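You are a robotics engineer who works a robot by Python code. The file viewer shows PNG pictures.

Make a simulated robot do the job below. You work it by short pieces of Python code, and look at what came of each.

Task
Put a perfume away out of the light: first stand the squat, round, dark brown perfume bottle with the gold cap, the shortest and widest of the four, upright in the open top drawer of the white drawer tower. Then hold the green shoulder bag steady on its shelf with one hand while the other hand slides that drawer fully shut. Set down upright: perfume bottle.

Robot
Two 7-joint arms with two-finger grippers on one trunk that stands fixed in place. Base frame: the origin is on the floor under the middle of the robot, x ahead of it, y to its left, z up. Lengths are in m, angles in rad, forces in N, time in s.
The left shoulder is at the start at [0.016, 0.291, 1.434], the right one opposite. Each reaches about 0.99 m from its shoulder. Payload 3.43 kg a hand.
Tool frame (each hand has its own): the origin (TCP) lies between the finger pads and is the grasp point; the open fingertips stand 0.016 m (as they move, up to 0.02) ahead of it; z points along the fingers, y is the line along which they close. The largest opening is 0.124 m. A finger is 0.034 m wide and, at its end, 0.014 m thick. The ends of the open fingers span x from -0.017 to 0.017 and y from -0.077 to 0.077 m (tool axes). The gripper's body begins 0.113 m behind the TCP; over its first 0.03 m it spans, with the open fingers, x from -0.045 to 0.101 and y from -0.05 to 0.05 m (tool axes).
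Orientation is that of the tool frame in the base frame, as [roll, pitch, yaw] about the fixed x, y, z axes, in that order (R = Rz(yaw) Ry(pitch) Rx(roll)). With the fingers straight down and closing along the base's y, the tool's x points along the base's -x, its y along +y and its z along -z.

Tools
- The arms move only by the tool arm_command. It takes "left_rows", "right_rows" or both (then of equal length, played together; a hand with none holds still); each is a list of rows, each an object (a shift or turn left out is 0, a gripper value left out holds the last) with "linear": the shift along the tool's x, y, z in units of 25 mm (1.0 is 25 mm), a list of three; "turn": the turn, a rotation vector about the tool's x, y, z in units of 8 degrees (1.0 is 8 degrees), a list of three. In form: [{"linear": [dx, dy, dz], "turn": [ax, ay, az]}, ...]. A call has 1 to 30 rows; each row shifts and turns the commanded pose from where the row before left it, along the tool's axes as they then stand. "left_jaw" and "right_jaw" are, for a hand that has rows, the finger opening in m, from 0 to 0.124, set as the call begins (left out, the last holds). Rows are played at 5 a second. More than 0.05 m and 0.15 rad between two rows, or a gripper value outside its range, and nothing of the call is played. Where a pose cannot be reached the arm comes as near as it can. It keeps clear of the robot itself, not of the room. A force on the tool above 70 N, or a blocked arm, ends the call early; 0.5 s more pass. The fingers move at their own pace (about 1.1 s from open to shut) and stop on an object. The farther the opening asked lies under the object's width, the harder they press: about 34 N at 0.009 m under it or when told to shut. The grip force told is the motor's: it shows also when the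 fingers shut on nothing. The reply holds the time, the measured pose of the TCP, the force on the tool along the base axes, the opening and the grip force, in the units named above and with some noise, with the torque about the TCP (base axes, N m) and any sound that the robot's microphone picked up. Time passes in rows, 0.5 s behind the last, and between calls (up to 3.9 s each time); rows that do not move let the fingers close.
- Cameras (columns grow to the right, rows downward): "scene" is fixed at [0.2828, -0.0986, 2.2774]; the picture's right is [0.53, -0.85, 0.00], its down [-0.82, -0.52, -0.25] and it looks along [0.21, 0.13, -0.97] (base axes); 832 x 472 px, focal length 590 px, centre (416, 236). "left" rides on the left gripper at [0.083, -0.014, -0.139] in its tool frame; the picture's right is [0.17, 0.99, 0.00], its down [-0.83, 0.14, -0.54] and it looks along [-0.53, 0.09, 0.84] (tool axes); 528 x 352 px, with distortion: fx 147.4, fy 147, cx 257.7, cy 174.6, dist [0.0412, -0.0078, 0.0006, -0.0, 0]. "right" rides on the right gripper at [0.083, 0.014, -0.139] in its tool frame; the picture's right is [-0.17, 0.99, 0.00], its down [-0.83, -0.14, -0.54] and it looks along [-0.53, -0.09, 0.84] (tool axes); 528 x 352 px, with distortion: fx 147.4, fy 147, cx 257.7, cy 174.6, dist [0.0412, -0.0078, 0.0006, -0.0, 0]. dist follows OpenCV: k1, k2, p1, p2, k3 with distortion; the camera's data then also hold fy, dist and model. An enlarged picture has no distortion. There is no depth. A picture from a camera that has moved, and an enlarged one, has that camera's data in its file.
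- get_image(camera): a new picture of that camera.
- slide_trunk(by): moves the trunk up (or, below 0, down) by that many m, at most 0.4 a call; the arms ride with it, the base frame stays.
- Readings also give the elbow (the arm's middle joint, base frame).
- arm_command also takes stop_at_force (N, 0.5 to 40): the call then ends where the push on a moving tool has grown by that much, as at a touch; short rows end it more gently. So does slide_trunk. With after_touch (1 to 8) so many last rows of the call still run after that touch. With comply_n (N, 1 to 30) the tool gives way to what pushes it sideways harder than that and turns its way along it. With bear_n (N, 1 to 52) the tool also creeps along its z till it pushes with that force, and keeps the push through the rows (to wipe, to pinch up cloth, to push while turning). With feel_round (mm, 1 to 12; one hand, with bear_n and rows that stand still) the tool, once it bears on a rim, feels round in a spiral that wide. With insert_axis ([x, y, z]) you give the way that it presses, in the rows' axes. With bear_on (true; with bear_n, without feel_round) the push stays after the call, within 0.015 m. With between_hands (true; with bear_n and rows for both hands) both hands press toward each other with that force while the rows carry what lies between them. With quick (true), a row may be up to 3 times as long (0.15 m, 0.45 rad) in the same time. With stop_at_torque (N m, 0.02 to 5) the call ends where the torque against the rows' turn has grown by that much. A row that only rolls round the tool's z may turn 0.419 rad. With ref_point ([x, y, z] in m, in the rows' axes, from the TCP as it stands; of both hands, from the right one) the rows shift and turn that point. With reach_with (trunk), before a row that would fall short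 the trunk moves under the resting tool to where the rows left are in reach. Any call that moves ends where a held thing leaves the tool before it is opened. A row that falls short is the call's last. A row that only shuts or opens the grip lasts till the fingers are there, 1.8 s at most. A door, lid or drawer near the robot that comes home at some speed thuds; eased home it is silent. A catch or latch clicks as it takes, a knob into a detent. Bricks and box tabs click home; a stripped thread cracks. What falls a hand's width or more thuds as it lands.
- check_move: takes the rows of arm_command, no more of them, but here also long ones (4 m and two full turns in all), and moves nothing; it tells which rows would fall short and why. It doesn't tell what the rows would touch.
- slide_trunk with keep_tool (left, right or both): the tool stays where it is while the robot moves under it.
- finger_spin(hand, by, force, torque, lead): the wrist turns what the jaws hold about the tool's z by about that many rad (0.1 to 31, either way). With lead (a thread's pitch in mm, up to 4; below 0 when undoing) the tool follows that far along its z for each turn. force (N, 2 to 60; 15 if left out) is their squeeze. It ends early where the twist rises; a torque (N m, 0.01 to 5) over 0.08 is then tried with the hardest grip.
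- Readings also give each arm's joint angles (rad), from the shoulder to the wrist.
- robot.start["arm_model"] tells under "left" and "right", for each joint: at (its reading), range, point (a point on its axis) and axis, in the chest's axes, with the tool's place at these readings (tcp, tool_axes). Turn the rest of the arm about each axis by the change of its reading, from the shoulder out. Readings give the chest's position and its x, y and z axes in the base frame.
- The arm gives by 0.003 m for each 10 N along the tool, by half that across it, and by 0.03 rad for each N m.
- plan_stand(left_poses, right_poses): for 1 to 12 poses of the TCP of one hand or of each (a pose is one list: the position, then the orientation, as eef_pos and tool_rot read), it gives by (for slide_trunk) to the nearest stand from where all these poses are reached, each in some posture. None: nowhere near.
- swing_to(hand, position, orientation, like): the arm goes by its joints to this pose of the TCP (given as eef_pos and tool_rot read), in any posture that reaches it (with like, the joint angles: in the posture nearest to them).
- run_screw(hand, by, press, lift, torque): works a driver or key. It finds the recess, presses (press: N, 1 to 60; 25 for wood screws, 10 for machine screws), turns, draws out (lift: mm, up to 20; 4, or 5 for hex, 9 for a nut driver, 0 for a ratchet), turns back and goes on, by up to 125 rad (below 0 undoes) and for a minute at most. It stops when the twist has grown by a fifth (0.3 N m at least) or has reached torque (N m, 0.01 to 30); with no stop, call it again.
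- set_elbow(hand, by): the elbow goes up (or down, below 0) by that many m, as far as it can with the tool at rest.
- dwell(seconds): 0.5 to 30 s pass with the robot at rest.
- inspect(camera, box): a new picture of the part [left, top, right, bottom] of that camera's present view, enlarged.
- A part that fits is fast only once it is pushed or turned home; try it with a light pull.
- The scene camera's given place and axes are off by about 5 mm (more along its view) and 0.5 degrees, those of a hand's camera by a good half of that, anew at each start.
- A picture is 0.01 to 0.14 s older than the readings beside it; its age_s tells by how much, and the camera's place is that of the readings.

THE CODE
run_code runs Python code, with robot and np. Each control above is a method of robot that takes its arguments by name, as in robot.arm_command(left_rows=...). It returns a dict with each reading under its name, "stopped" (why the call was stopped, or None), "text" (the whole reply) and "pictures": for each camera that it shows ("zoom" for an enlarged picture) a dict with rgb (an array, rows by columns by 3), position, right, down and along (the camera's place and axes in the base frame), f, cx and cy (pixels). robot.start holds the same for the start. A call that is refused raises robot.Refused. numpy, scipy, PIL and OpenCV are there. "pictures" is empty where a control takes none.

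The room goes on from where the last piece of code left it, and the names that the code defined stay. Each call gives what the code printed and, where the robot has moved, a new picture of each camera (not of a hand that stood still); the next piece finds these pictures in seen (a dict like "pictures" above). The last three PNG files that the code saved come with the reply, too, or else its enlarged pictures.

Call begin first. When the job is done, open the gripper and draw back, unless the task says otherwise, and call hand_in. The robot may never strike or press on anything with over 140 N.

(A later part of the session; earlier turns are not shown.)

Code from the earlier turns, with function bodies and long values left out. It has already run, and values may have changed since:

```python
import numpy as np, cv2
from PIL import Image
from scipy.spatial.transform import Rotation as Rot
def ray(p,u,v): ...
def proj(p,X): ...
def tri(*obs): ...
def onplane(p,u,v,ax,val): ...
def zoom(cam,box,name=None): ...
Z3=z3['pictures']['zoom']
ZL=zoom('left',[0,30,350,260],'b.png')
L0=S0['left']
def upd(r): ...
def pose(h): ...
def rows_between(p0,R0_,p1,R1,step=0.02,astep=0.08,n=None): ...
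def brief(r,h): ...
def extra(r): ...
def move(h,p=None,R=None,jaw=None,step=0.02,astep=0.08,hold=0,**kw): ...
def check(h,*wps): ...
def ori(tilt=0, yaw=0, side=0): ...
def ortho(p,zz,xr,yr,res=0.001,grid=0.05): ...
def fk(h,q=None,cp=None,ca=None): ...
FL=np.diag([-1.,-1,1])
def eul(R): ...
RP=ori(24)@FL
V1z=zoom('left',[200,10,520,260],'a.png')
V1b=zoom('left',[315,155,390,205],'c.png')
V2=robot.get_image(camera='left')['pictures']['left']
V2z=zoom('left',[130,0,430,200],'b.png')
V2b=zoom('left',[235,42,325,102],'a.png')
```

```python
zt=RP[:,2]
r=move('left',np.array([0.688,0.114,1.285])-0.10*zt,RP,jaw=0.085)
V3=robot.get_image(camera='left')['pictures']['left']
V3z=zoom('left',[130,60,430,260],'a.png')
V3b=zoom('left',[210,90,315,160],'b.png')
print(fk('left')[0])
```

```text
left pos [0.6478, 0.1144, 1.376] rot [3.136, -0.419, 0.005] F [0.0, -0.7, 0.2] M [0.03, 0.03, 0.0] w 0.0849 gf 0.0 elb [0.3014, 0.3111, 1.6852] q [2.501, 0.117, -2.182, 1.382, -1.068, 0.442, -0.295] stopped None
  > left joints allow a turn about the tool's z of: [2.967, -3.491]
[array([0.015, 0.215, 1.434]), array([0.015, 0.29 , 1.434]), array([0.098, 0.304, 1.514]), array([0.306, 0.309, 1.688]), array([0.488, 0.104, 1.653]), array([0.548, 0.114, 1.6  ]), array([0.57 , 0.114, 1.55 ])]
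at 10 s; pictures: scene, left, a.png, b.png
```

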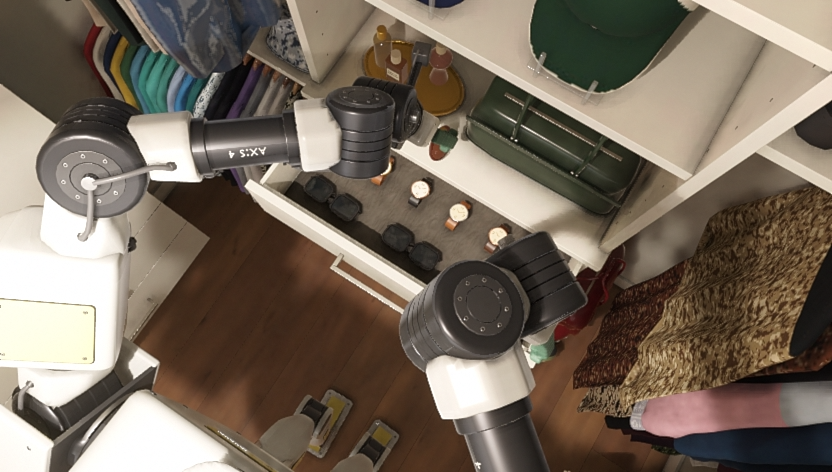

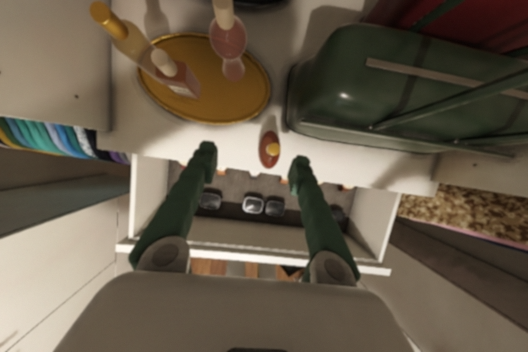

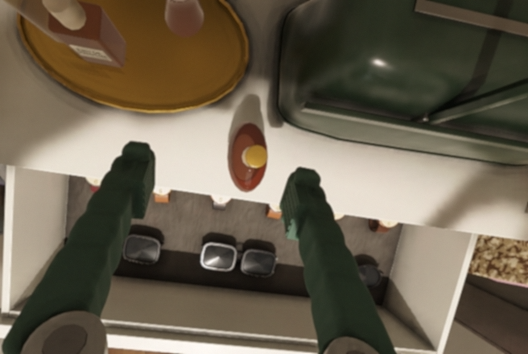

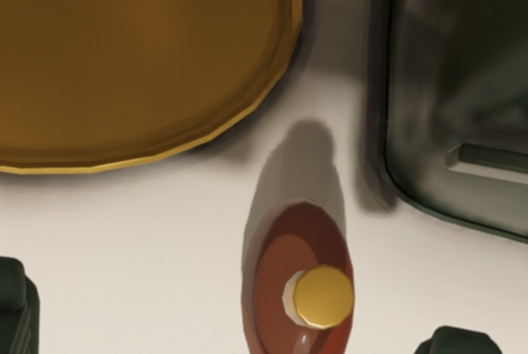

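```python
print(r['text'])
A=zoom('scene',[380,80,500,180],'a.png')
upd(robot.dwell(seconds=2))
V3c=zoom('left',[225,115,315,175],'b.png')
V3d=zoom('left',[210,90,315,160],'c.png')
print(onplane(V3b,324,297,2,1.325),onplane(V2b,283,95,2,1.325))
```

```text
clock: 9.6
left_eef_pos: [0.6478, 0.1144, 1.376]
left_tool_rot: [3.136, -0.419, 0.005]
left_ft_force: [0.0, -0.7, 0.2]
left_moment: [0.03, 0.03, 0.0]
left_grip_width: 0.0849
left_gripper_force: 0.0
left_joint angles: [2.501, 0.117, -2.182, 1.382, -1.068, 0.442, -0.295]
left_elbow: [0.3014, 0.3111, 1.6852]
right_eef_pos: [0.4099, -0.1405, 1.5287]
right_tool_rot: [3.141, 0.0, -3.141]
right_ft_force: [0.8, 0.4, 0.1]
right_moment: [0.0, 0.0, 0.0]
right_grip_width: 0.1239
right_gripper_force: 0.1
right_joint angles: [2.93, 0.14, -2.173, 1.508, -1.457, 1.182, 2.613]
right_elbow: [0.1721, -0.3195, 1.7852]
left joints allow a turn about the tool's z of: [2.967, -3.491]
trunk travel left (down, up): [-0.578, 0.013]
chest position: [-0.0048, -0.0008, 1.4377]
chest axes: [[0.9863, 0.0, -0.1647], [0.0, 1.0, 0.0002], [0.1647, -0.0002, 0.9863]]
[0.675  0.0906 1.325 ] [0.6908 0.1189 1.325 ]
at 12 s; pictures: scene, a.png, b.png, c.png
```

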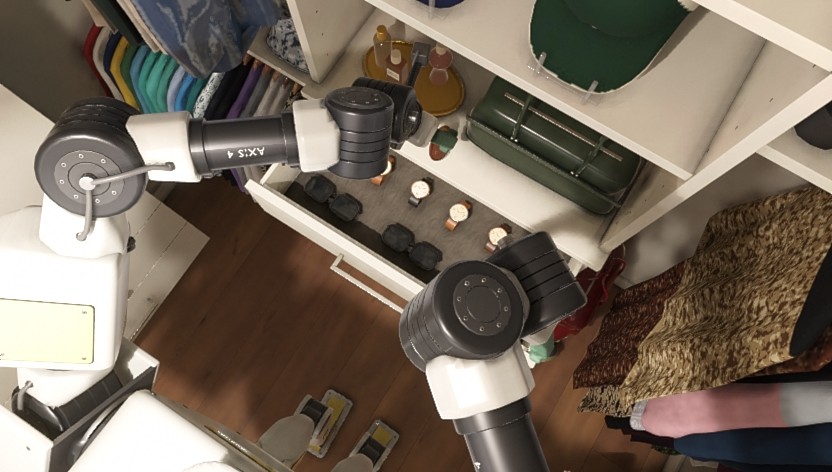

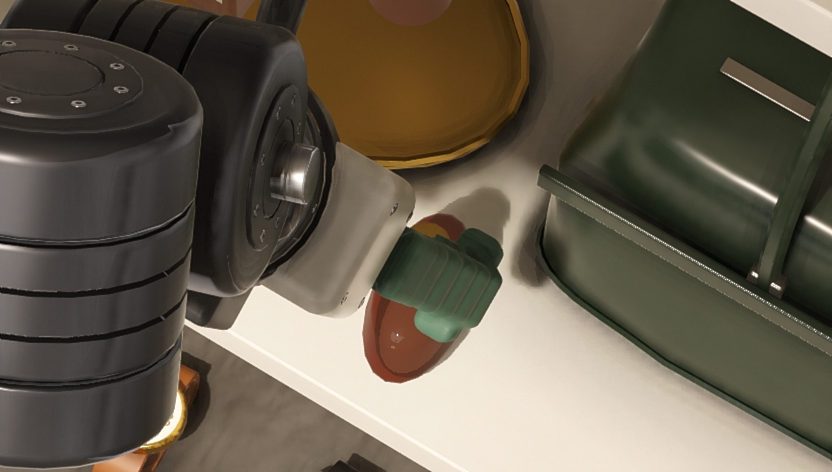

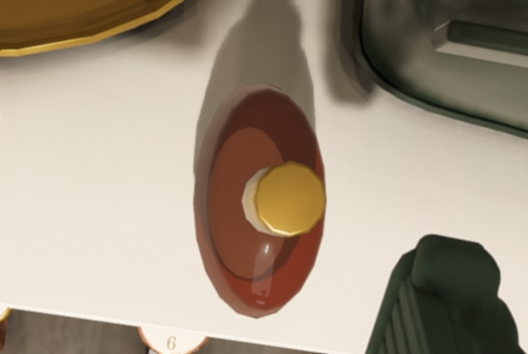

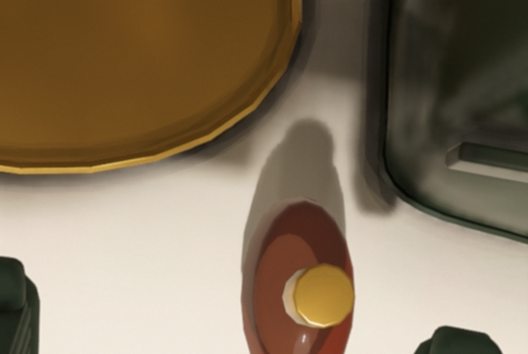

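```python
from scipy.optimize import least_squares
def cen(p,u,v,r=20):
    g=p['rgb'].astype(float).min(2);u0,v0=int(u-r),int(v-r)
    w=g[v0:v0+2*r+1,u0:u0+2*r+1];th=(w.max()+np.median(np.r_[w[0],w[-1],w[:,0],w[:,-1]]))/2
    n,lab=cv2.connectedComponents((w>th).astype(np.uint8));m=(lab==lab[r,r+2] if lab[r,r+2] else lab==np.bincount(lab[lab>0]).argmax()).astype(np.uint8)
    c=cv2.convexHull(cv2.findNonZero(m));M=cv2.moments(c)
    return u0+M['m10']/M['m00'],v0+M['m01']/M['m00']
W={'w1':[(V1z,243,99),(ZL,416,206),(V2z,120,206),(Z3,340,84)],
   'w2':[(V1z,224,157),(ZL,374,200),(V2z,184,213),(Z3,275,74)],
   'w3':[(V1z,205,200),(ZL,330,192),(V2z,245,226),(Z3,208,63)],
   'w4':[(V1z,193,236),(V2z,303,237)],
   'w5':[(V1z,183,266),(ZL,237,179),(V2z,360,246),(Z3,66,42)],
   'w6':[(V1z,175,290),(ZL,187,172),(V2z,413,256)]}
OB={k:[(p,*cen(p,u,v,17)) for p,u,v in o] for k,o in W.items()}
OB['cap']=[(V1b,338,272),(V2b,283,95),(Z3,185,211)]
OB['base']=[(V1b,208,132),(V2b,230,237)]
OB['rivet']=[(V2z,488,72),(V3z,424,119)]
OB['flap']=[(V2z,353,63),(V3z,301,113)]
OB['label']=[(V2z,133,26),(V3z,92,53),(Z3,292,229),(V1z,368,169)]
OB['hl']=[(ZL,370,63),(V1z,92,161)]
def corr(p,d):
    q=dict(p);B=np.stack([p['right'],p['down'],p['along']],1)
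    q['position']=np.array(p['position'])+B@d[:3];B=B@Rot.from_rotvec(d[3:6]).as_matrix()
    q['right'],q['down'],q['along']=B.T;return q
print([ (np.array(p['along']).round(3),np.array(p['position'])) for p in (L0,ZL,Z3,V2,V2z,V2b)])
keys=list(OB)
def res(x):
    d=x[:6];out=list(d[:3]/0.003)+list(d[3:]/0.006)
    for i,k in enumerate(keys):
        X=x[6+3*i:9+3*i]
        for p,u,v in OB[k]:
            o,dd=ray(corr(p,d),u,v);e=(X-o)/np.linalg.norm(X-o)-dd;out+=list(e/0.003)
    return np.array(out)
x0=np.r_[np.zeros(6),np.concatenate([tri(*OB[k])[0] for k in keys])]
sol=least_squares(res,x0,loss='soft_l1');DL=sol.x[:6];print(DL.round(4),sol.cost)
for k in keys: print(k,tri(*[(corr(p,DL),u,v) for p,u,v in OB[k]]))
```

```text
[(array([ 0.533,  0.089, -0.842]), array([0.3932, 0.1727, 1.5676])), (array([ 0.533,  0.089, -0.842]), array([0.3932, 0.1727, 1.5676])), (array([ 0.533,  0.089, -0.842]), array([0.3932, 0.1727, 1.5676])), (array([-0.147, -0.093, -0.985]), array([0.5604, 0.1498, 1.5494])), (array([-0.147, -0.093, -0.985]), array([0.5604, 0.1498, 1.5494])), (array([-0.147, -0.093, -0.985]), array([0.5604, 0.1498, 1.5494]))]
[ 0.0025  0.0034 -0.0026 -0.0014  0.0038  0.0046] 10.391254597320444
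w1 (array([0.6208, 0.2815, 1.1374]), [0.0007, 0.0004, 0.0002, 0.0006])
w2 (array([0.62  , 0.189 , 1.1394]), [0.0006, 0.0004, 0.0005, 0.0004])
w3 (array([0.6199, 0.0965, 1.1388]), [0.0004, 0.0005, 0.0005, 0.0002])
w4 (array([0.62  , 0.0038, 1.1367]), [0.0001, 0.0001])
w5 (array([ 0.6193, -0.0884,  1.1387]), [0.0004, 0.0001, 0.0003, 0.0003])
w6 (array([ 0.6189, -0.1812,  1.138 ]), [0.0004, 0.0006, 0.0006])
cap (array([0.6833, 0.1155, 1.3352]), [0.0008, 0.0006, 0.001])
base (array([0.6833, 0.1146, 1.2649]), [0.0001, 0.0001])
rivet (array([ 0.7146, -0.0232,  1.3588]), [0.002, 0.002])
flap (array([0.7051, 0.0668, 1.3542]), [0.0008, 0.0008])
label (array([0.7354, 0.2315, 1.2992]), [0.0007, 0.0008, 0.0015, 0.0011])
hl (array([0.387 , 0.1532, 1.1746]), [0.0007, 0.0007])
at 12 s; pictures: none, as the robot has not moved
```

```python
C=lambda p:corr(p,DL)
print('cap',onplane(C(V3c),291,199,2,1.335),'base',onplane(C(V3c),252,203,2,1.265))
a=onplane(C(V3c),270,87,2,1.288);b=onplane(C(V3c),256,317,2,1.288);print(a,b,np.degrees(np.arctan2(*(a-b)[[1,0]])))
print('shelf edge',onplane(C(V3c),10,309,2,1.264),onplane(C(V3c),300,348,2,1.264))
Image.fromarray(ortho(C(V3c),1.288,(0.61,0.74),(0.02,0.16),0.0002,0.01)).save('a.png')
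Image.fromarray(np.vstack([ortho(C(V2z),1.125,(0.42,0.66),(-0.06,0.36),0.0005,0.02),ortho(C(V1z),1.125,(0.42,0.66),(-0.06,0.36),0.0005,0.02)])).save('b.png')
print('front TL outer',tri((C(ZL),516,124),(C(V2),134,198)))
print('front TR outer',tri((C(V1z),95,334),(C(V2),405,231),(C(V3),391,274)))
print('floor corner left', tri((C(V1z),144,39),(C(V3z),55,284)))
for p,u,v in [(V1z,200,49),(V1z,280,66),(V2z,90,190),(V2z,87,230),(ZL,456,160),(ZL,440,220),(V3z,65,185)]:
    print([onplane(C(p),u,v,2,zz)[1] for zz in (1.09,1.10,1.11,1.12)])
for p,u,v in [(V2z,432,245),(V2z,418,300),(ZL,150,95),(ZL,185,200),(V3z,398,235),(V3z,385,300)]:
    print([onplane(C(p),u,v,2,zz)[1] for zz in (1.09,1.10,1.11,1.12)])
V3e=zoom('left',[100,170,400,300],'c.png')
```

```text
cap [0.6727 0.0891 1.335 ] base [0.6728 0.0883 1.265 ]
[0.705  0.0917 1.288 ] [0.6393 0.085  1.288 ] 5.822819170514894
shelf edge [0.6284 0.1593 1.264 ] [0.629  0.0649 1.264 ]
front TL outer (array([0.4239, 0.3664, 1.2285]), [0.0002, 0.0002])
front TR outer (array([ 0.4208, -0.2647,  1.2336]), [0.0008, 0.0006, 0.0014])
floor corner left (array([0.4485, 0.3261, 1.1501]), [0.0023, 0.0023])
[np.float64(0.3407), np.float64(0.339), np.float64(0.3373), np.float64(0.3356)]
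[np.float64(0.3416), np.float64(0.3399), np.float64(0.3382), np.float64(0.3364)]
[np.float64(0.3436), np.float64(0.3394), np.float64(0.3351), np.float64(0.3309)]
[np.float64(0.3439), np.float64(0.3396), np.float64(0.3353), np.float64(0.3311)]
[np.float64(0.3509), np.float64(0.3473), np.float64(0.3436), np.float64(0.34)]
[np.float64(0.361), np.float64(0.3572), np.float64(0.3533), np.float64(0.3495)]
[np.float64(0.3485), np.float64(0.3436), np.float64(0.3386), np.float64(0.3337)]
[np.float64(-0.2466), np.float64(-0.2381), np.float64(-0.2296), np.float64(-0.221)]
[np.float64(-0.2471), np.float64(-0.2386), np.float64(-0.2301), np.float64(-0.2216)]
[np.float64(-0.2415), np.float64(-0.2328), np.float64(-0.2242), np.float64(-0.2155)]
[np.float64(-0.2433), np.float64(-0.2346), np.float64(-0.2259), np.float64(-0.2172)]
[np.float64(-0.2432), np.float64(-0.235), np.float64(-0.2268), np.float64(-0.2186)]
[np.float64(-0.2503), np.float64(-0.242), np.float64(-0.2336), np.float64(-0.2253)]
at 12 s; pictures: a.png, b.png, c.png
```

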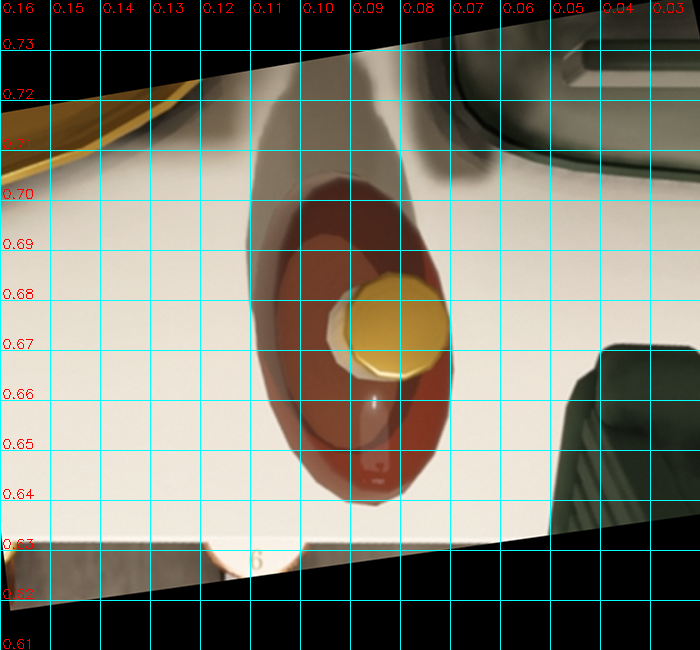

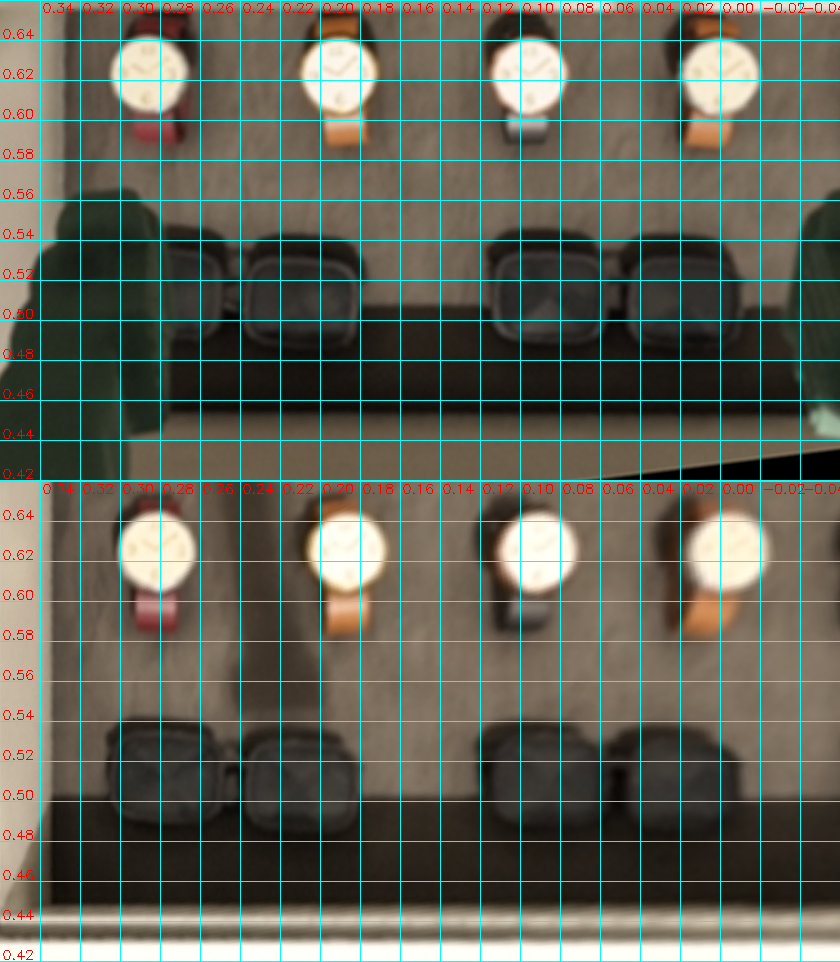

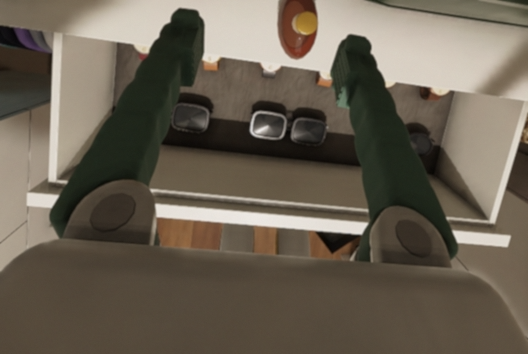

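```python
RG=ori(22,5)@FL;zt=RG[:,2]
G=np.array([0.669,0.0887,1.2955])
r=move('left',G-0.075*zt,RG,jaw=0.066,step=0.01)
r=move('left',G-0.04*zt,RG,step=0.01,stop_at_force=5)
V4=zoom('left',[190,105,325,195],'a.png')
def mark(p,pts,name):
    im=p['rgb'].copy()
    for u,v in proj(p,np.array(pts)): cv2.drawMarker(im,(int(u),int(v)),(0,255,255),cv2.MARKER_CROSS,12,1)
    Image.fromarray(im).save(name)
mark(C(V4),[[0.6727,0.0888,1.335],[0.6727,0.0888,1.265]],'a.png')
A=zoom('scene',[380,80,500,180],'b.png')
```

```text
left pos [0.6416, 0.0858, 1.3656] rot [-3.137, -0.385, 0.081] F [0.1, -0.6, 0.1] M [0.02, 0.04, -0.03] w 0.0661 gf 0.0 elb [0.3162, 0.2764, 1.6793] q [2.471, 0.026, -2.168, 1.311, -1.122, 0.473, -0.215] stopped None
  > left joints allow a turn about the tool's z of: [1.047, -3.316]
left pos [0.6538, 0.0872, 1.332] rot [-3.136, -0.386, 0.089] F [-0.2, -0.2, 0.1] M [0.0, -0.03, 0.02] w 0.0661 gf 0.1 elb [0.3266, 0.2707, 1.6589] q [2.41, 0.023, -2.182, 1.297, -1.096, 0.426, -0.206] stopped None
  > left joints allow a turn about the tool's z of: [1.047, -3.316]
at 15 s; pictures: scene, left, a.png, b.png
```

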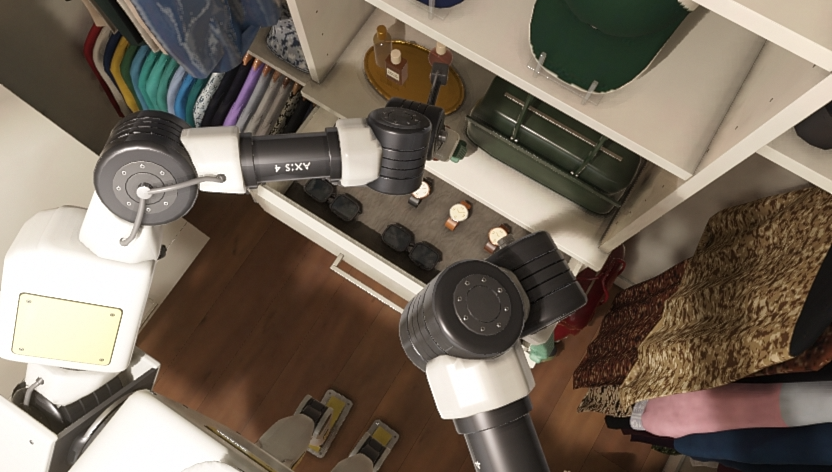

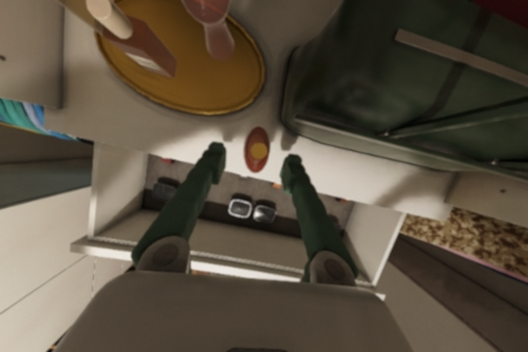

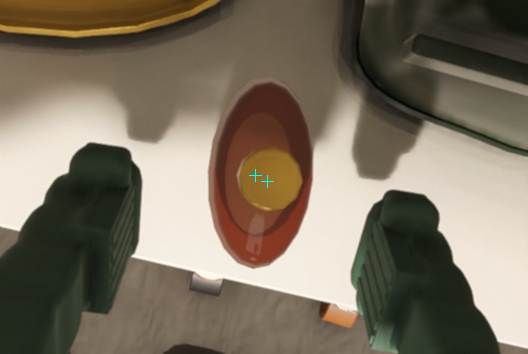

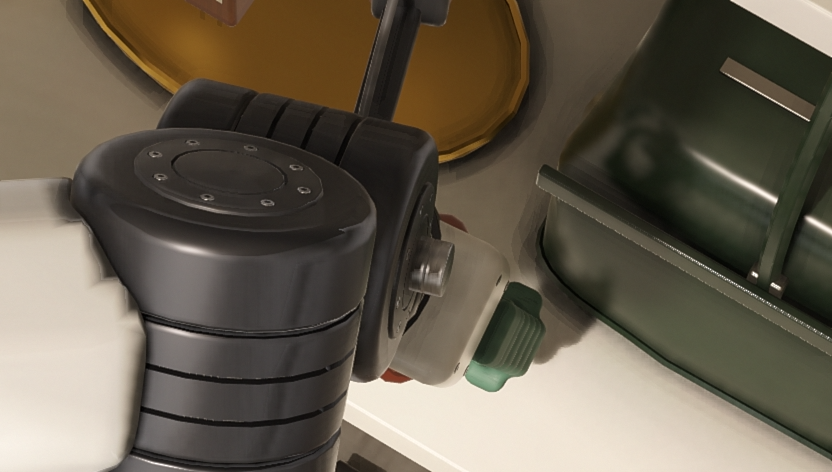

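```python
G=np.array([0.669,0.088,1.2955])
r=move('left',G,RG,step=0.006,stop_at_force=4)
V5=zoom('left',[190,105,325,195])
mark(C(V5),[[0.6727,0.0888,1.335],[0.6727,0.0888,1.265]],'a.png')
```

```text
left pos [0.6682, 0.088, 1.2966] rot [3.14, -0.383, 0.091] F [0.4, -0.4, -0.7] M [-0.01, 0.0, 0.0] w 0.0661 gf 0.1 elb [0.3424, 0.2712, 1.639] q [2.34, 0.017, -2.197, 1.269, -1.061, 0.379, -0.211] stopped None
  > left joints allow a turn about the tool's z of: [1.222, -3.316]
at 17 s; pictures: scene, left, a.png
```

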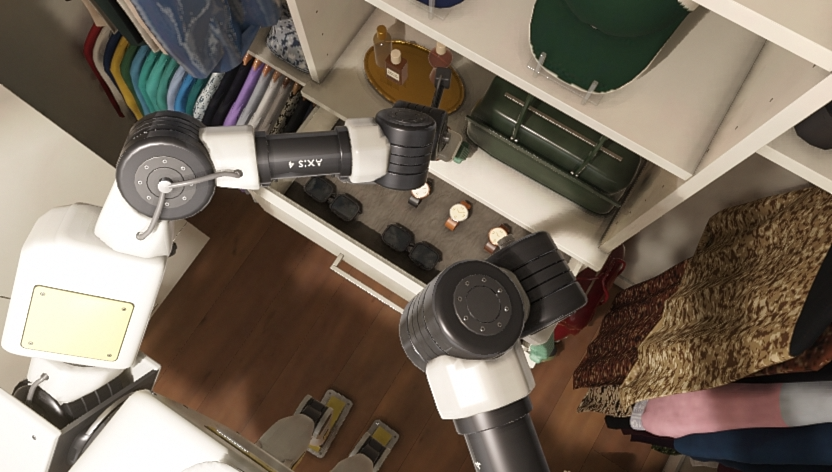

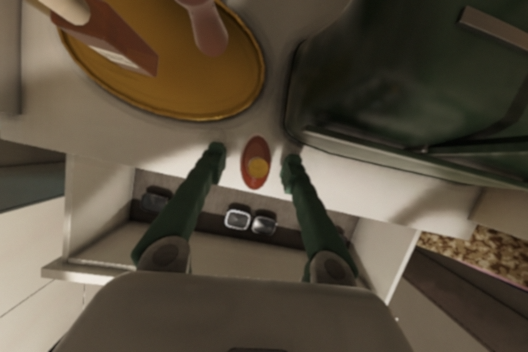

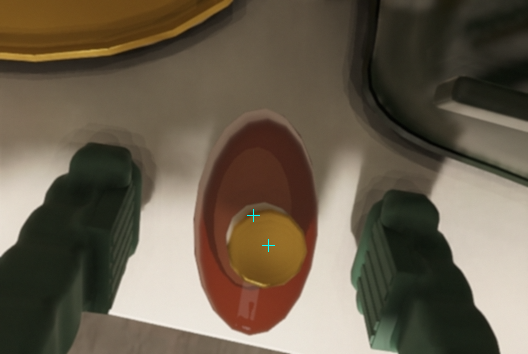

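```python
Z0=[{'linear':[0,0,0]}]
r=upd(robot.arm_command(left_rows=Z0*2,left_jaw=0.044));brief(r,'left')
r=upd(robot.arm_command(left_rows=Z0*4,left_jaw=0.030));brief(r,'left');extra(r)
V6=zoom('left',[190,105,325,195])
mark(C(V6),[[0.6727,0.0888,1.335],[0.6727,0.0888,1.265]],'a.png')
```

```text
left pos [0.6677, 0.0882, 1.2957] rot [3.14, -0.383, 0.091] F [0.3, -0.3, -0.3] M [0.0, -0.02, 0.03] w 0.044 gf 0.1 elb [0.3416, 0.2731, 1.6365] q [2.339, 0.017, -2.197, 1.269, -1.059, 0.377, -0.209] stopped None
left pos [0.6677, 0.0882, 1.2956] rot [3.14, -0.383, 0.091] F [-0.5, 0.7, 0.1] M [0.0, 0.05, 0.01] w 0.0363 gf 18.2 elb [0.3416, 0.2731, 1.6365] q [2.339, 0.017, -2.197, 1.269, -1.059, 0.377, -0.209] stopped None
  > left joints allow a turn about the tool's z of: [1.222, -3.316]
at 19 s; pictures: scene, left, a.png
```

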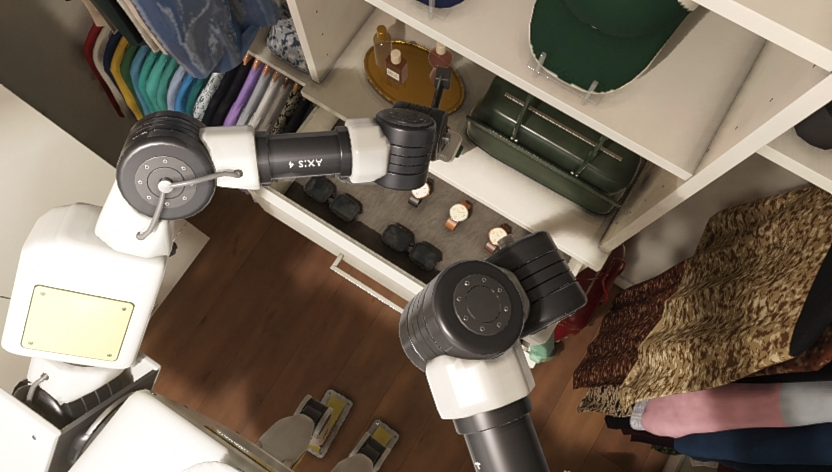

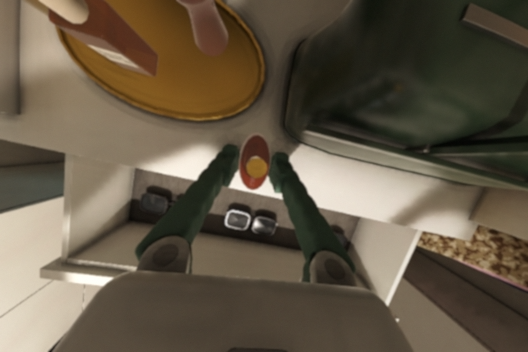

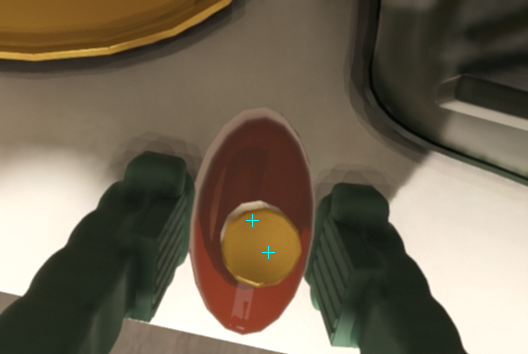

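```python
PG,RGm=pose('left')
r=move('left',PG+[-0.003,0,0.025],RG,step=0.006,hold=3)
V7=zoom('left',[190,105,325,195],'a.png')
RPL=ori(22,0)@FL
check('left',([0.56,0.145,1.32],RPL),([0.56,0.145,1.135],RPL))
r=move('left',[0.558,0.145,1.32],RPL,step=0.012,hold=3)
V8=zoom('left',[150,70,375,220],'b.png')
```

```text
left pos [0.6649, 0.0885, 1.3223] rot [3.139, -0.384, 0.083] F [-0.9, -0.1, -1.4] M [0.0, 0.03, 0.01] w 0.0363 gf 18.4 elb [0.3356, 0.2729, 1.6503] q [2.377, 0.017, -2.189, 1.253, -1.084, 0.419, -0.239] stopped None
  > left joints allow a turn about the tool's z of: [1.047, -3.316]
every row is in reach
left pos [0.5586, 0.1447, 1.3191] rot [3.139, -0.384, 0.003] F [-0.4, 0.1, -1.4] M [0.0, -0.01, 0.03] w 0.0363 gf 17.3 elb [0.2925, 0.3719, 1.6926] q [2.543, 0.293, -2.135, 1.827, -1.052, 0.278, -0.075] stopped None
  > left joints allow a turn about the tool's z of: [2.967, -3.142]
at 24 s; pictures: scene, left, a.png, b.png
```

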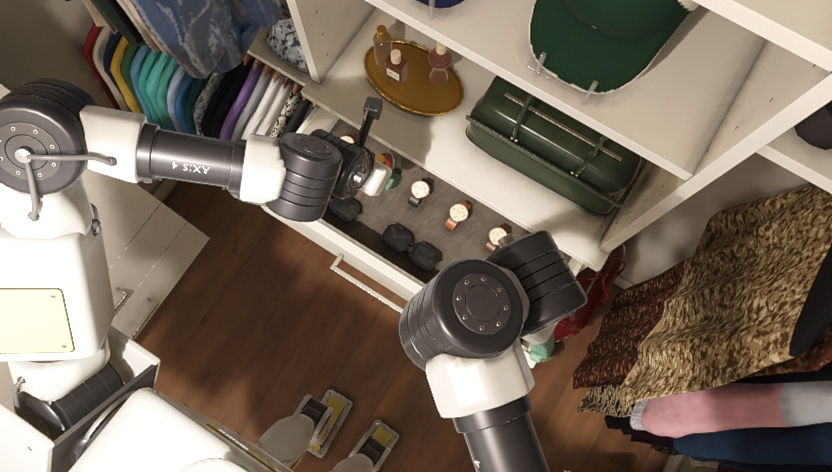

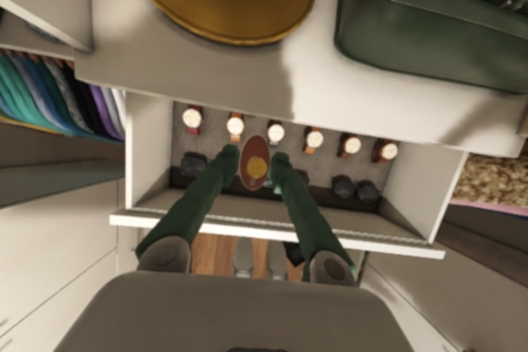

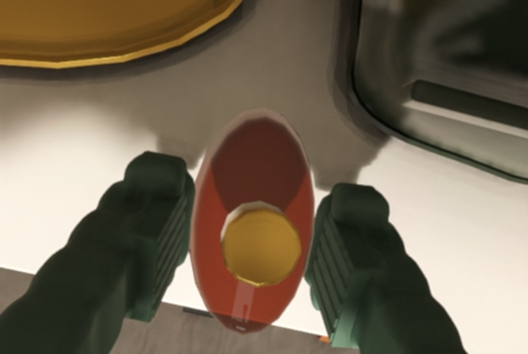

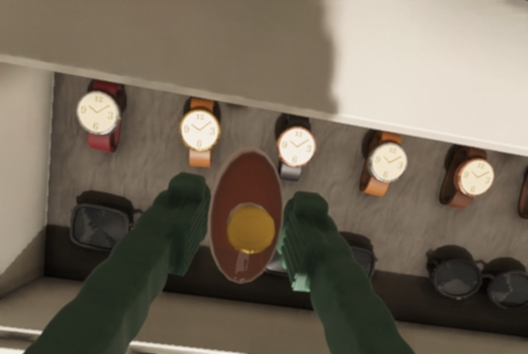

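```python
r=move('left',[0.558,0.145,1.185],RPL,step=0.01,stop_at_force=5,hold=2)
V9=zoom('left',[165,90,345,210],'a.png')
B=zoom('right',[230,70,440,210],'b.png')
Image.fromarray(ortho(C(V9),1.12,(0.48,0.66),(0.04,0.25),0.0003,0.02)).save('c.png')
print(fk('left')[0])
```

```text
left pos [0.5584, 0.1435, 1.1851] rot [3.14, -0.388, 0.001] F [-0.6, 0.0, -0.8] M [0.02, 0.02, 0.02] w 0.0363 gf 18.1 elb [0.3452, 0.3698, 1.6222] q [2.314, 0.271, -2.208, 1.892, -0.96, -0.005, -0.007] stopped None
  > left joints allow a turn about the tool's z of: [3.142, -3.142]
[array([0.017, 0.217, 1.432]), array([0.017, 0.292, 1.432]), array([0.11 , 0.323, 1.492]), array([0.345, 0.37 , 1.619]), array([0.435, 0.145, 1.486]), array([0.465, 0.145, 1.411]), array([0.486, 0.145, 1.36 ])]
at 29 s; pictures: scene, left, a.png, b.png, c.png
```

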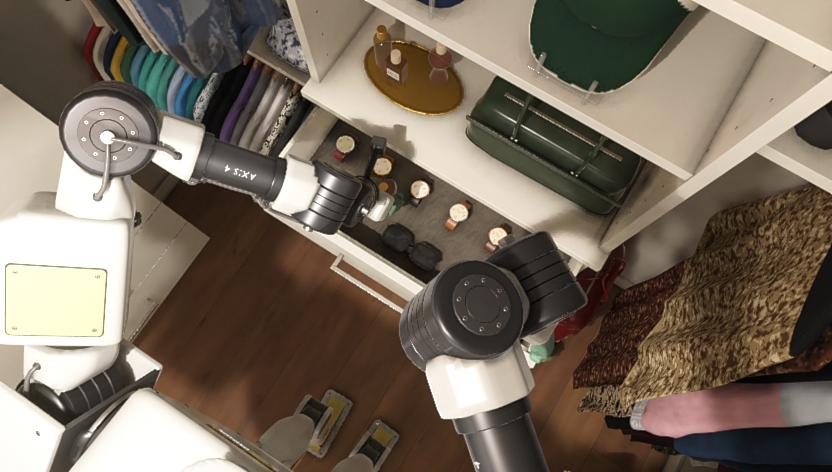

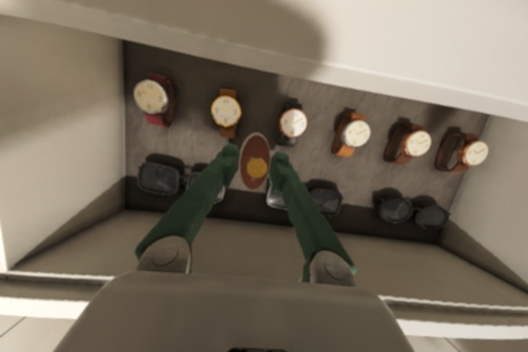

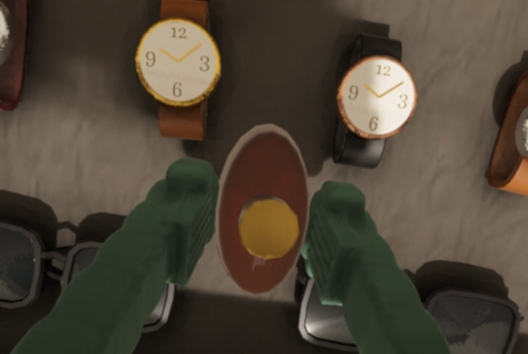

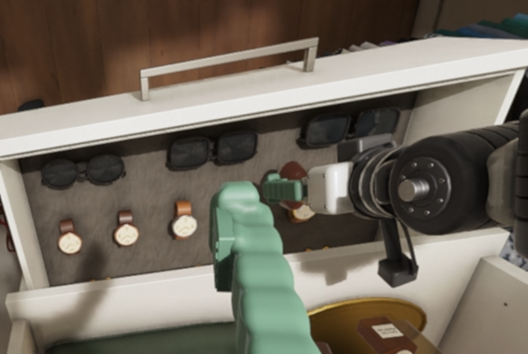

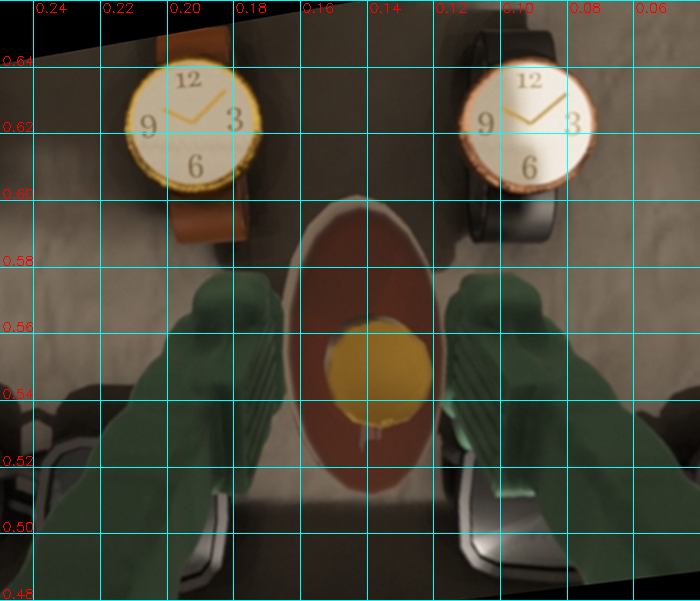

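```python
r=move('left',[0.559,0.145,1.155],RPL,step=0.005,stop_at_force=3)
if not r['stopped']:
    r=move('left',[0.559,0.145,1.122],RPL,step=0.0015,stop_at_force=2.5)
d=upd(robot.dwell(seconds=0.6));brief(d,'left')
V10=zoom('left',[165,90,345,210],'a.png')
B=zoom('right',[300,100,440,193],'b.png')
```

```text
left pos [0.5582, 0.1465, 1.1537] rot [-3.137, -0.38, 0.0] F [0.3, 0.6, -1.4] M [0.0, 0.05, 0.01] w 0.0363 gf 17.8 elb [0.3569, 0.3759, 1.5881] q [2.222, 0.283, -2.18, 1.873, -0.993, -0.073, -0.031] stopped None
  > left joints allow a turn about the tool's z of: [3.142, -3.142]
left pos [0.5606, 0.145, 1.1347] rot [-3.136, -0.383, 0.0] F [0.6, 0.2, 1.1] M [-0.04, -0.01, -0.01] w 0.0363 gf 17.8 elb [0.3658, 0.3701, 1.5762] q [2.182, 0.274, -2.19, 1.859, -0.979, -0.108, -0.037] stopped stopped in row 15 (left hand): the force on the tool changed by as much as was asked; the commanded pose now lies on the row's line, as far along as the tool got
  > left joints allow a turn about the tool's z of: [2.967, -3.142]
  > stopped in row 15 (left hand): the force on the tool changed by as much as was asked; the commanded pose now lies on the row's line, as far along as the tool got
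left pos [0.5606, 0.145, 1.1347] rot [-3.136, -0.383, 0.0] F [0.3, 0.2, 0.3] M [-0.04, -0.03, 0.01] w 0.0363 gf 17.4 elb [0.3658, 0.3701, 1.5762] q [2.182, 0.274, -2.19, 1.859, -0.979, -0.108, -0.037] stopped None
at 35 s; pictures: scene, left, a.png, b.png
```

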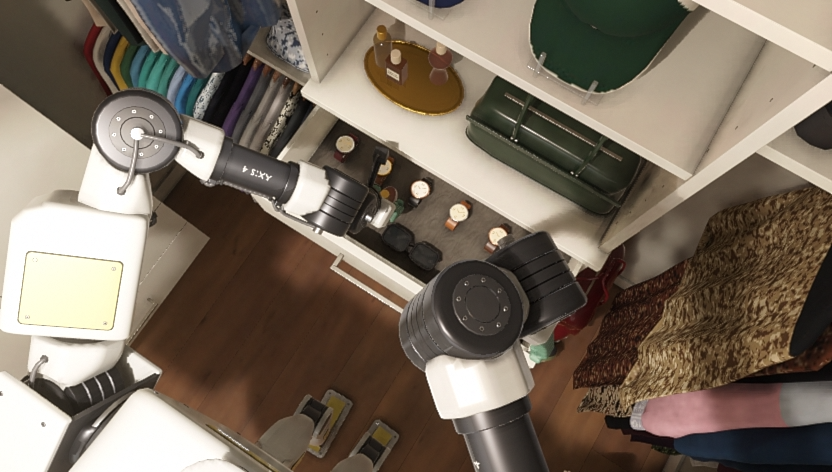

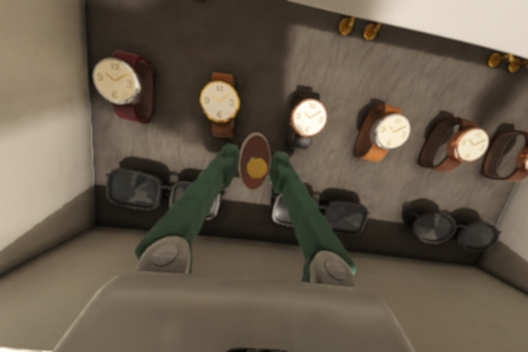

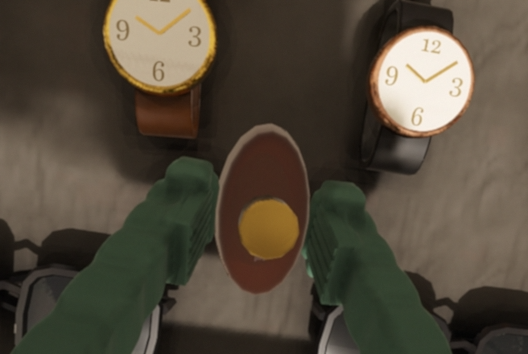

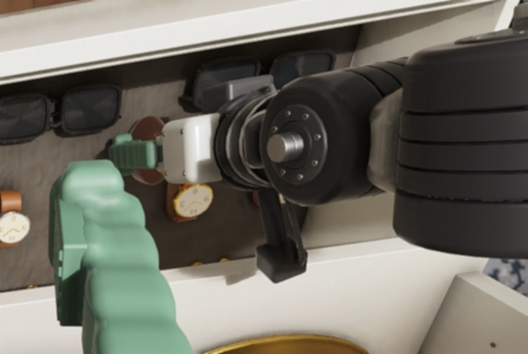

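```python
r=upd(robot.arm_command(left_rows=Z0*3,left_jaw=0.041));brief(r,'left')
r=upd(robot.arm_command(left_rows=Z0*3,left_jaw=0.052));brief(r,'left');extra(r)
V11=zoom('left',[165,90,345,210],'a.png')
p,_=pose('left')
r=move('left',p+[0,0,0.075],RPL,step=0.005,stop_at_force=4)
V12=zoom('left',[165,90,345,210],'b.png')
```

```text
left pos [0.5606, 0.145, 1.1347] rot [-3.136, -0.383, 0.0] F [0.0, 0.1, -1.2] M [0.0, 0.03, 0.0] w 0.0412 gf 0.0 elb [0.3658, 0.3701, 1.5762] q [2.182, 0.274, -2.19, 1.859, -0.979, -0.108, -0.037] stopped None
left pos [0.5606, 0.145, 1.1347] rot [-3.136, -0.383, 0.0] F [-0.7, -0.4, 0.5] M [0.02, 0.06, 0.01] w 0.0524 gf 0.1 elb [0.3658, 0.3701, 1.5762] q [2.182, 0.274, -2.19, 1.859, -0.979, -0.108, -0.037] stopped None
  > left joints allow a turn about the tool's z of: [2.967, -3.142]
left pos [0.5588, 0.1435, 1.2109] rot [3.137, -0.388, 0.004] F [0.3, -0.1, 0.1] M [0.01, 0.0, 0.03] w 0.0524 gf 0.0 elb [0.3436, 0.3816, 1.6166] q [2.316, 0.305, -2.126, 1.88, -1.042, 0.023, -0.038] stopped None
  > left joints allow a turn about the tool's z of: [3.142, -3.142]
at 41 s; pictures: scene, left, a.png, b.png
```

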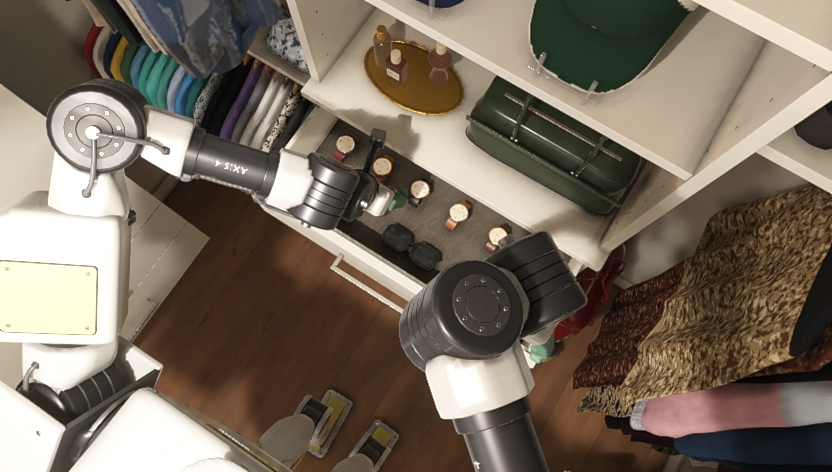

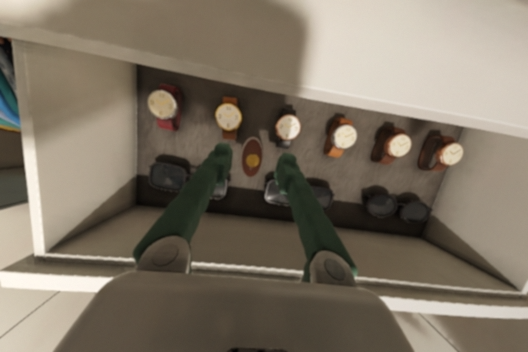

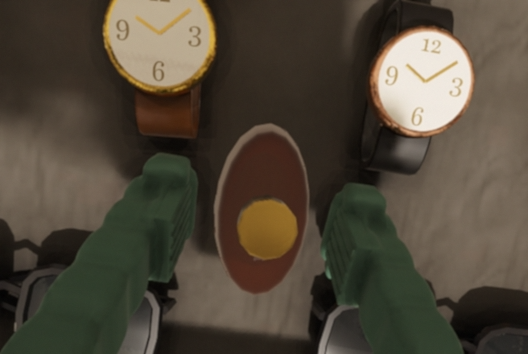

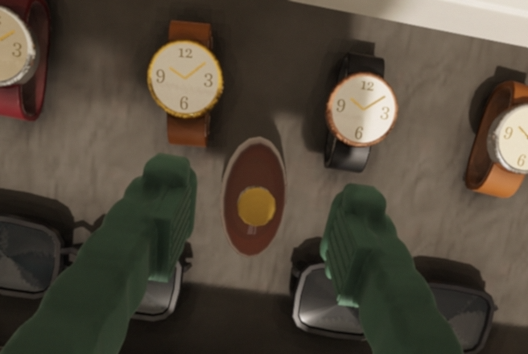

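```python
r=move('left',[0.55,0.145,1.32],RPL,step=0.015)
V13=zoom('left',[165,70,345,190],'c.png')
RV=ori(75,-15)@FL
check('left',([0.53,0.13,1.34],RV))
r=move('left',[0.53,0.13,1.34],RV,jaw=0.12)
V14=zoom('left',[220,0,520,200],'a.png')
print(fk('left')[0])
```

```text
left pos [0.5531, 0.1459, 1.32] rot [3.14, -0.379, -0.006] F [0.2, -0.4, -0.5] M [0.03, -0.01, 0.0] w 0.0524 gf 0.1 elb [0.3022, 0.3943, 1.673] q [2.489, 0.333, -2.042, 1.833, -1.145, 0.248, -0.105] stopped None
  > left joints allow a turn about the tool's z of: [2.967, -3.142]
every row is in reach
left pos [0.5291, 0.1304, 1.3379] rot [3.122, -1.309, -0.243] F [-0.5, -0.1, 0.0] M [0.04, 0.04, 0.01] w 0.12 gf 0.0 elb [0.3119, 0.3359, 1.6722] q [2.48, 0.183, -2.276, 2.487, -1.292, -1.141, 0.613] stopped None
  > left joints allow a turn about the tool's z of: [3.665, -2.443]
[array([0.017, 0.216, 1.432]), array([0.017, 0.291, 1.432]), array([0.101, 0.312, 1.508]), array([0.315, 0.337, 1.674]), array([0.273, 0.157, 1.468]), array([0.301, 0.192, 1.401]), array([0.352, 0.178, 1.387])]
at 46 s; pictures: scene, left, c.png, a.png
```

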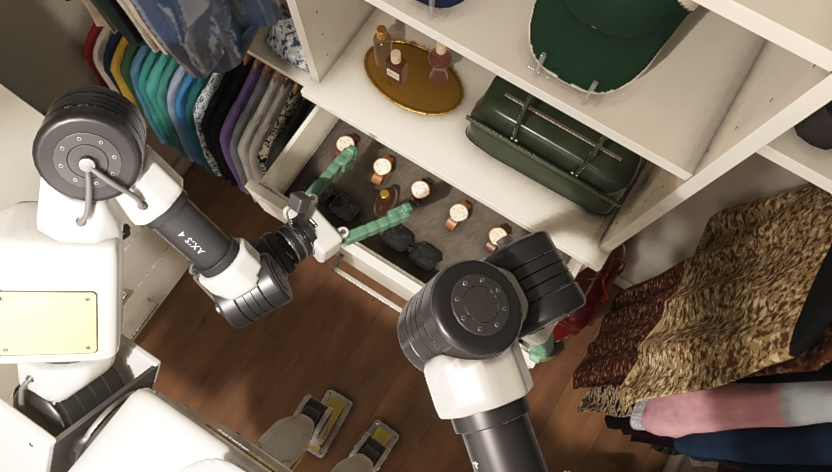

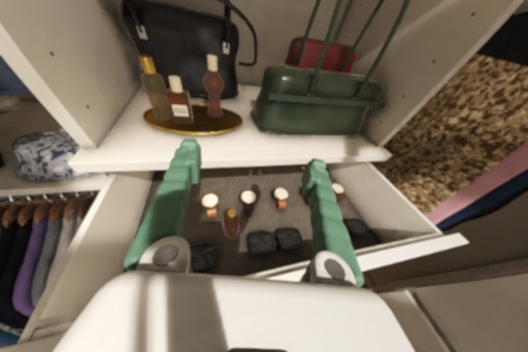

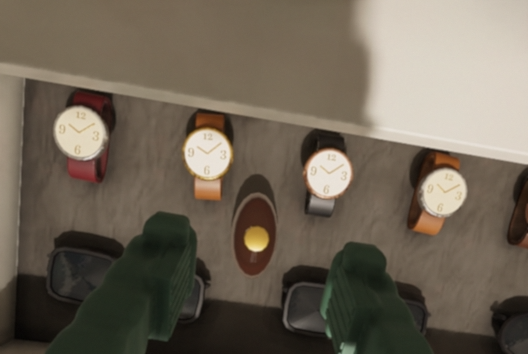

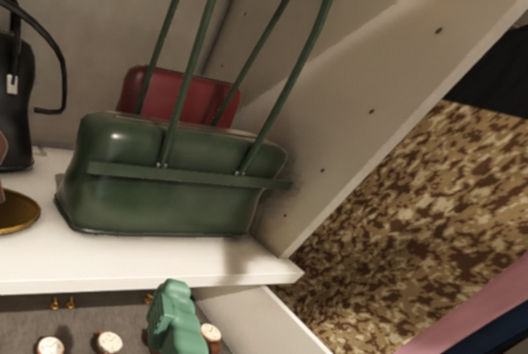

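```python
V14b=zoom('left',[240,30,400,137],'a.png')
pr,_=pose('right')
RR=ori(50,0)@FL
check('right',([0.41,-0.14,1.50],ori(0,90)),([0.41,-0.14,1.48],ori(0,175)),([0.55,-0.13,1.45],RR))
```

```text
every row is in reach
at 46 s; pictures: scene, a.png
```

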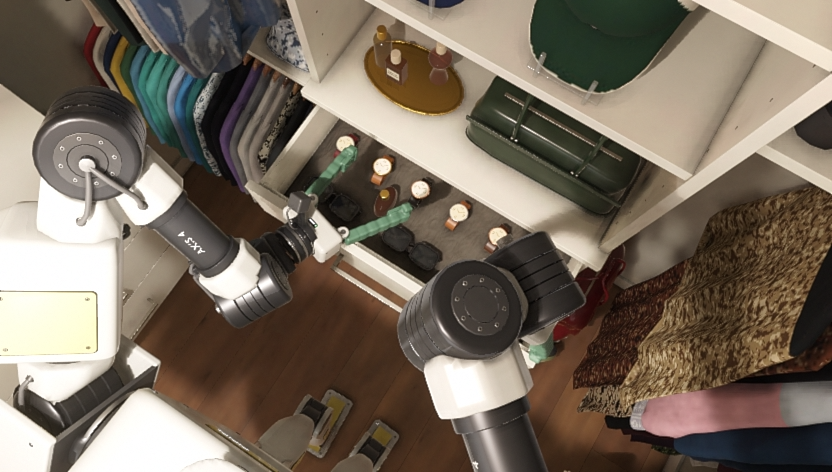

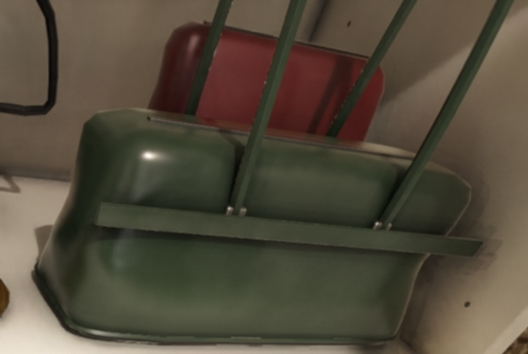

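```python
r=move('right',[0.41,-0.14,1.50],ori(0,90),astep=0.12)
Q1=zoom('right',[0,0,400,267],'a.png')
r=move('right',[0.41,-0.14,1.48],ori(0,175),astep=0.12)
r=move('right',[0.55,-0.13,1.44],RR)
Q2=zoom('right',[130,0,400,180],'b.png')
print(fk('right')[0])
```

```text
right pos [0.4087, -0.1414, 1.5006] rot [3.14, -0.002, -1.566] F [-0.2, 0.7, 0.2] M [-0.02, -0.01, -0.01] w 0.1239 gf 0.2 elb [0.1636, -0.333, 1.7856] q [2.979, 0.175, -2.224, 1.644, -1.208, 1.169, 1.26] stopped None
  > right joints allow a turn about the tool's z of: [1.745, -4.189]
right pos [0.412, -0.1398, 1.4806] rot [-3.14, -0.002, -0.089] F [-0.3, -1.0, -0.1] M [0.02, 0.0, 0.01] w 0.1239 gf 0.1 elb [0.1822, -0.3484, 1.7754] q [2.902, 0.225, -2.142, 1.693, -1.237, 1.079, -0.168] stopped None
  > right joints allow a turn about the tool's z of: [3.142, -2.793]
right pos [0.5479, -0.1307, 1.4391] rot [-3.138, -0.87, -0.006] F [-0.1, 0.6, -0.2] M [0.03, 0.02, -0.02] w 0.1239 gf 0.1 elb [0.2361, -0.3821, 1.7346] q [2.719, 0.319, -1.981, 2.091, -1.196, -0.098, 0.164] stopped None
  > right joints allow a turn about the tool's z of: [2.793, -3.142]
[array([ 0.016, -0.217,  1.434]), array([ 0.016, -0.292,  1.434]), array([ 0.078, -0.329,  1.524]), array([ 0.237, -0.385,  1.736]), array([ 0.304, -0.129,  1.654]), array([ 0.36 , -0.131,  1.597]), array([ 0.403, -0.131,  1.562])]
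at 55 s; pictures: scene, right, a.png, b.png
```

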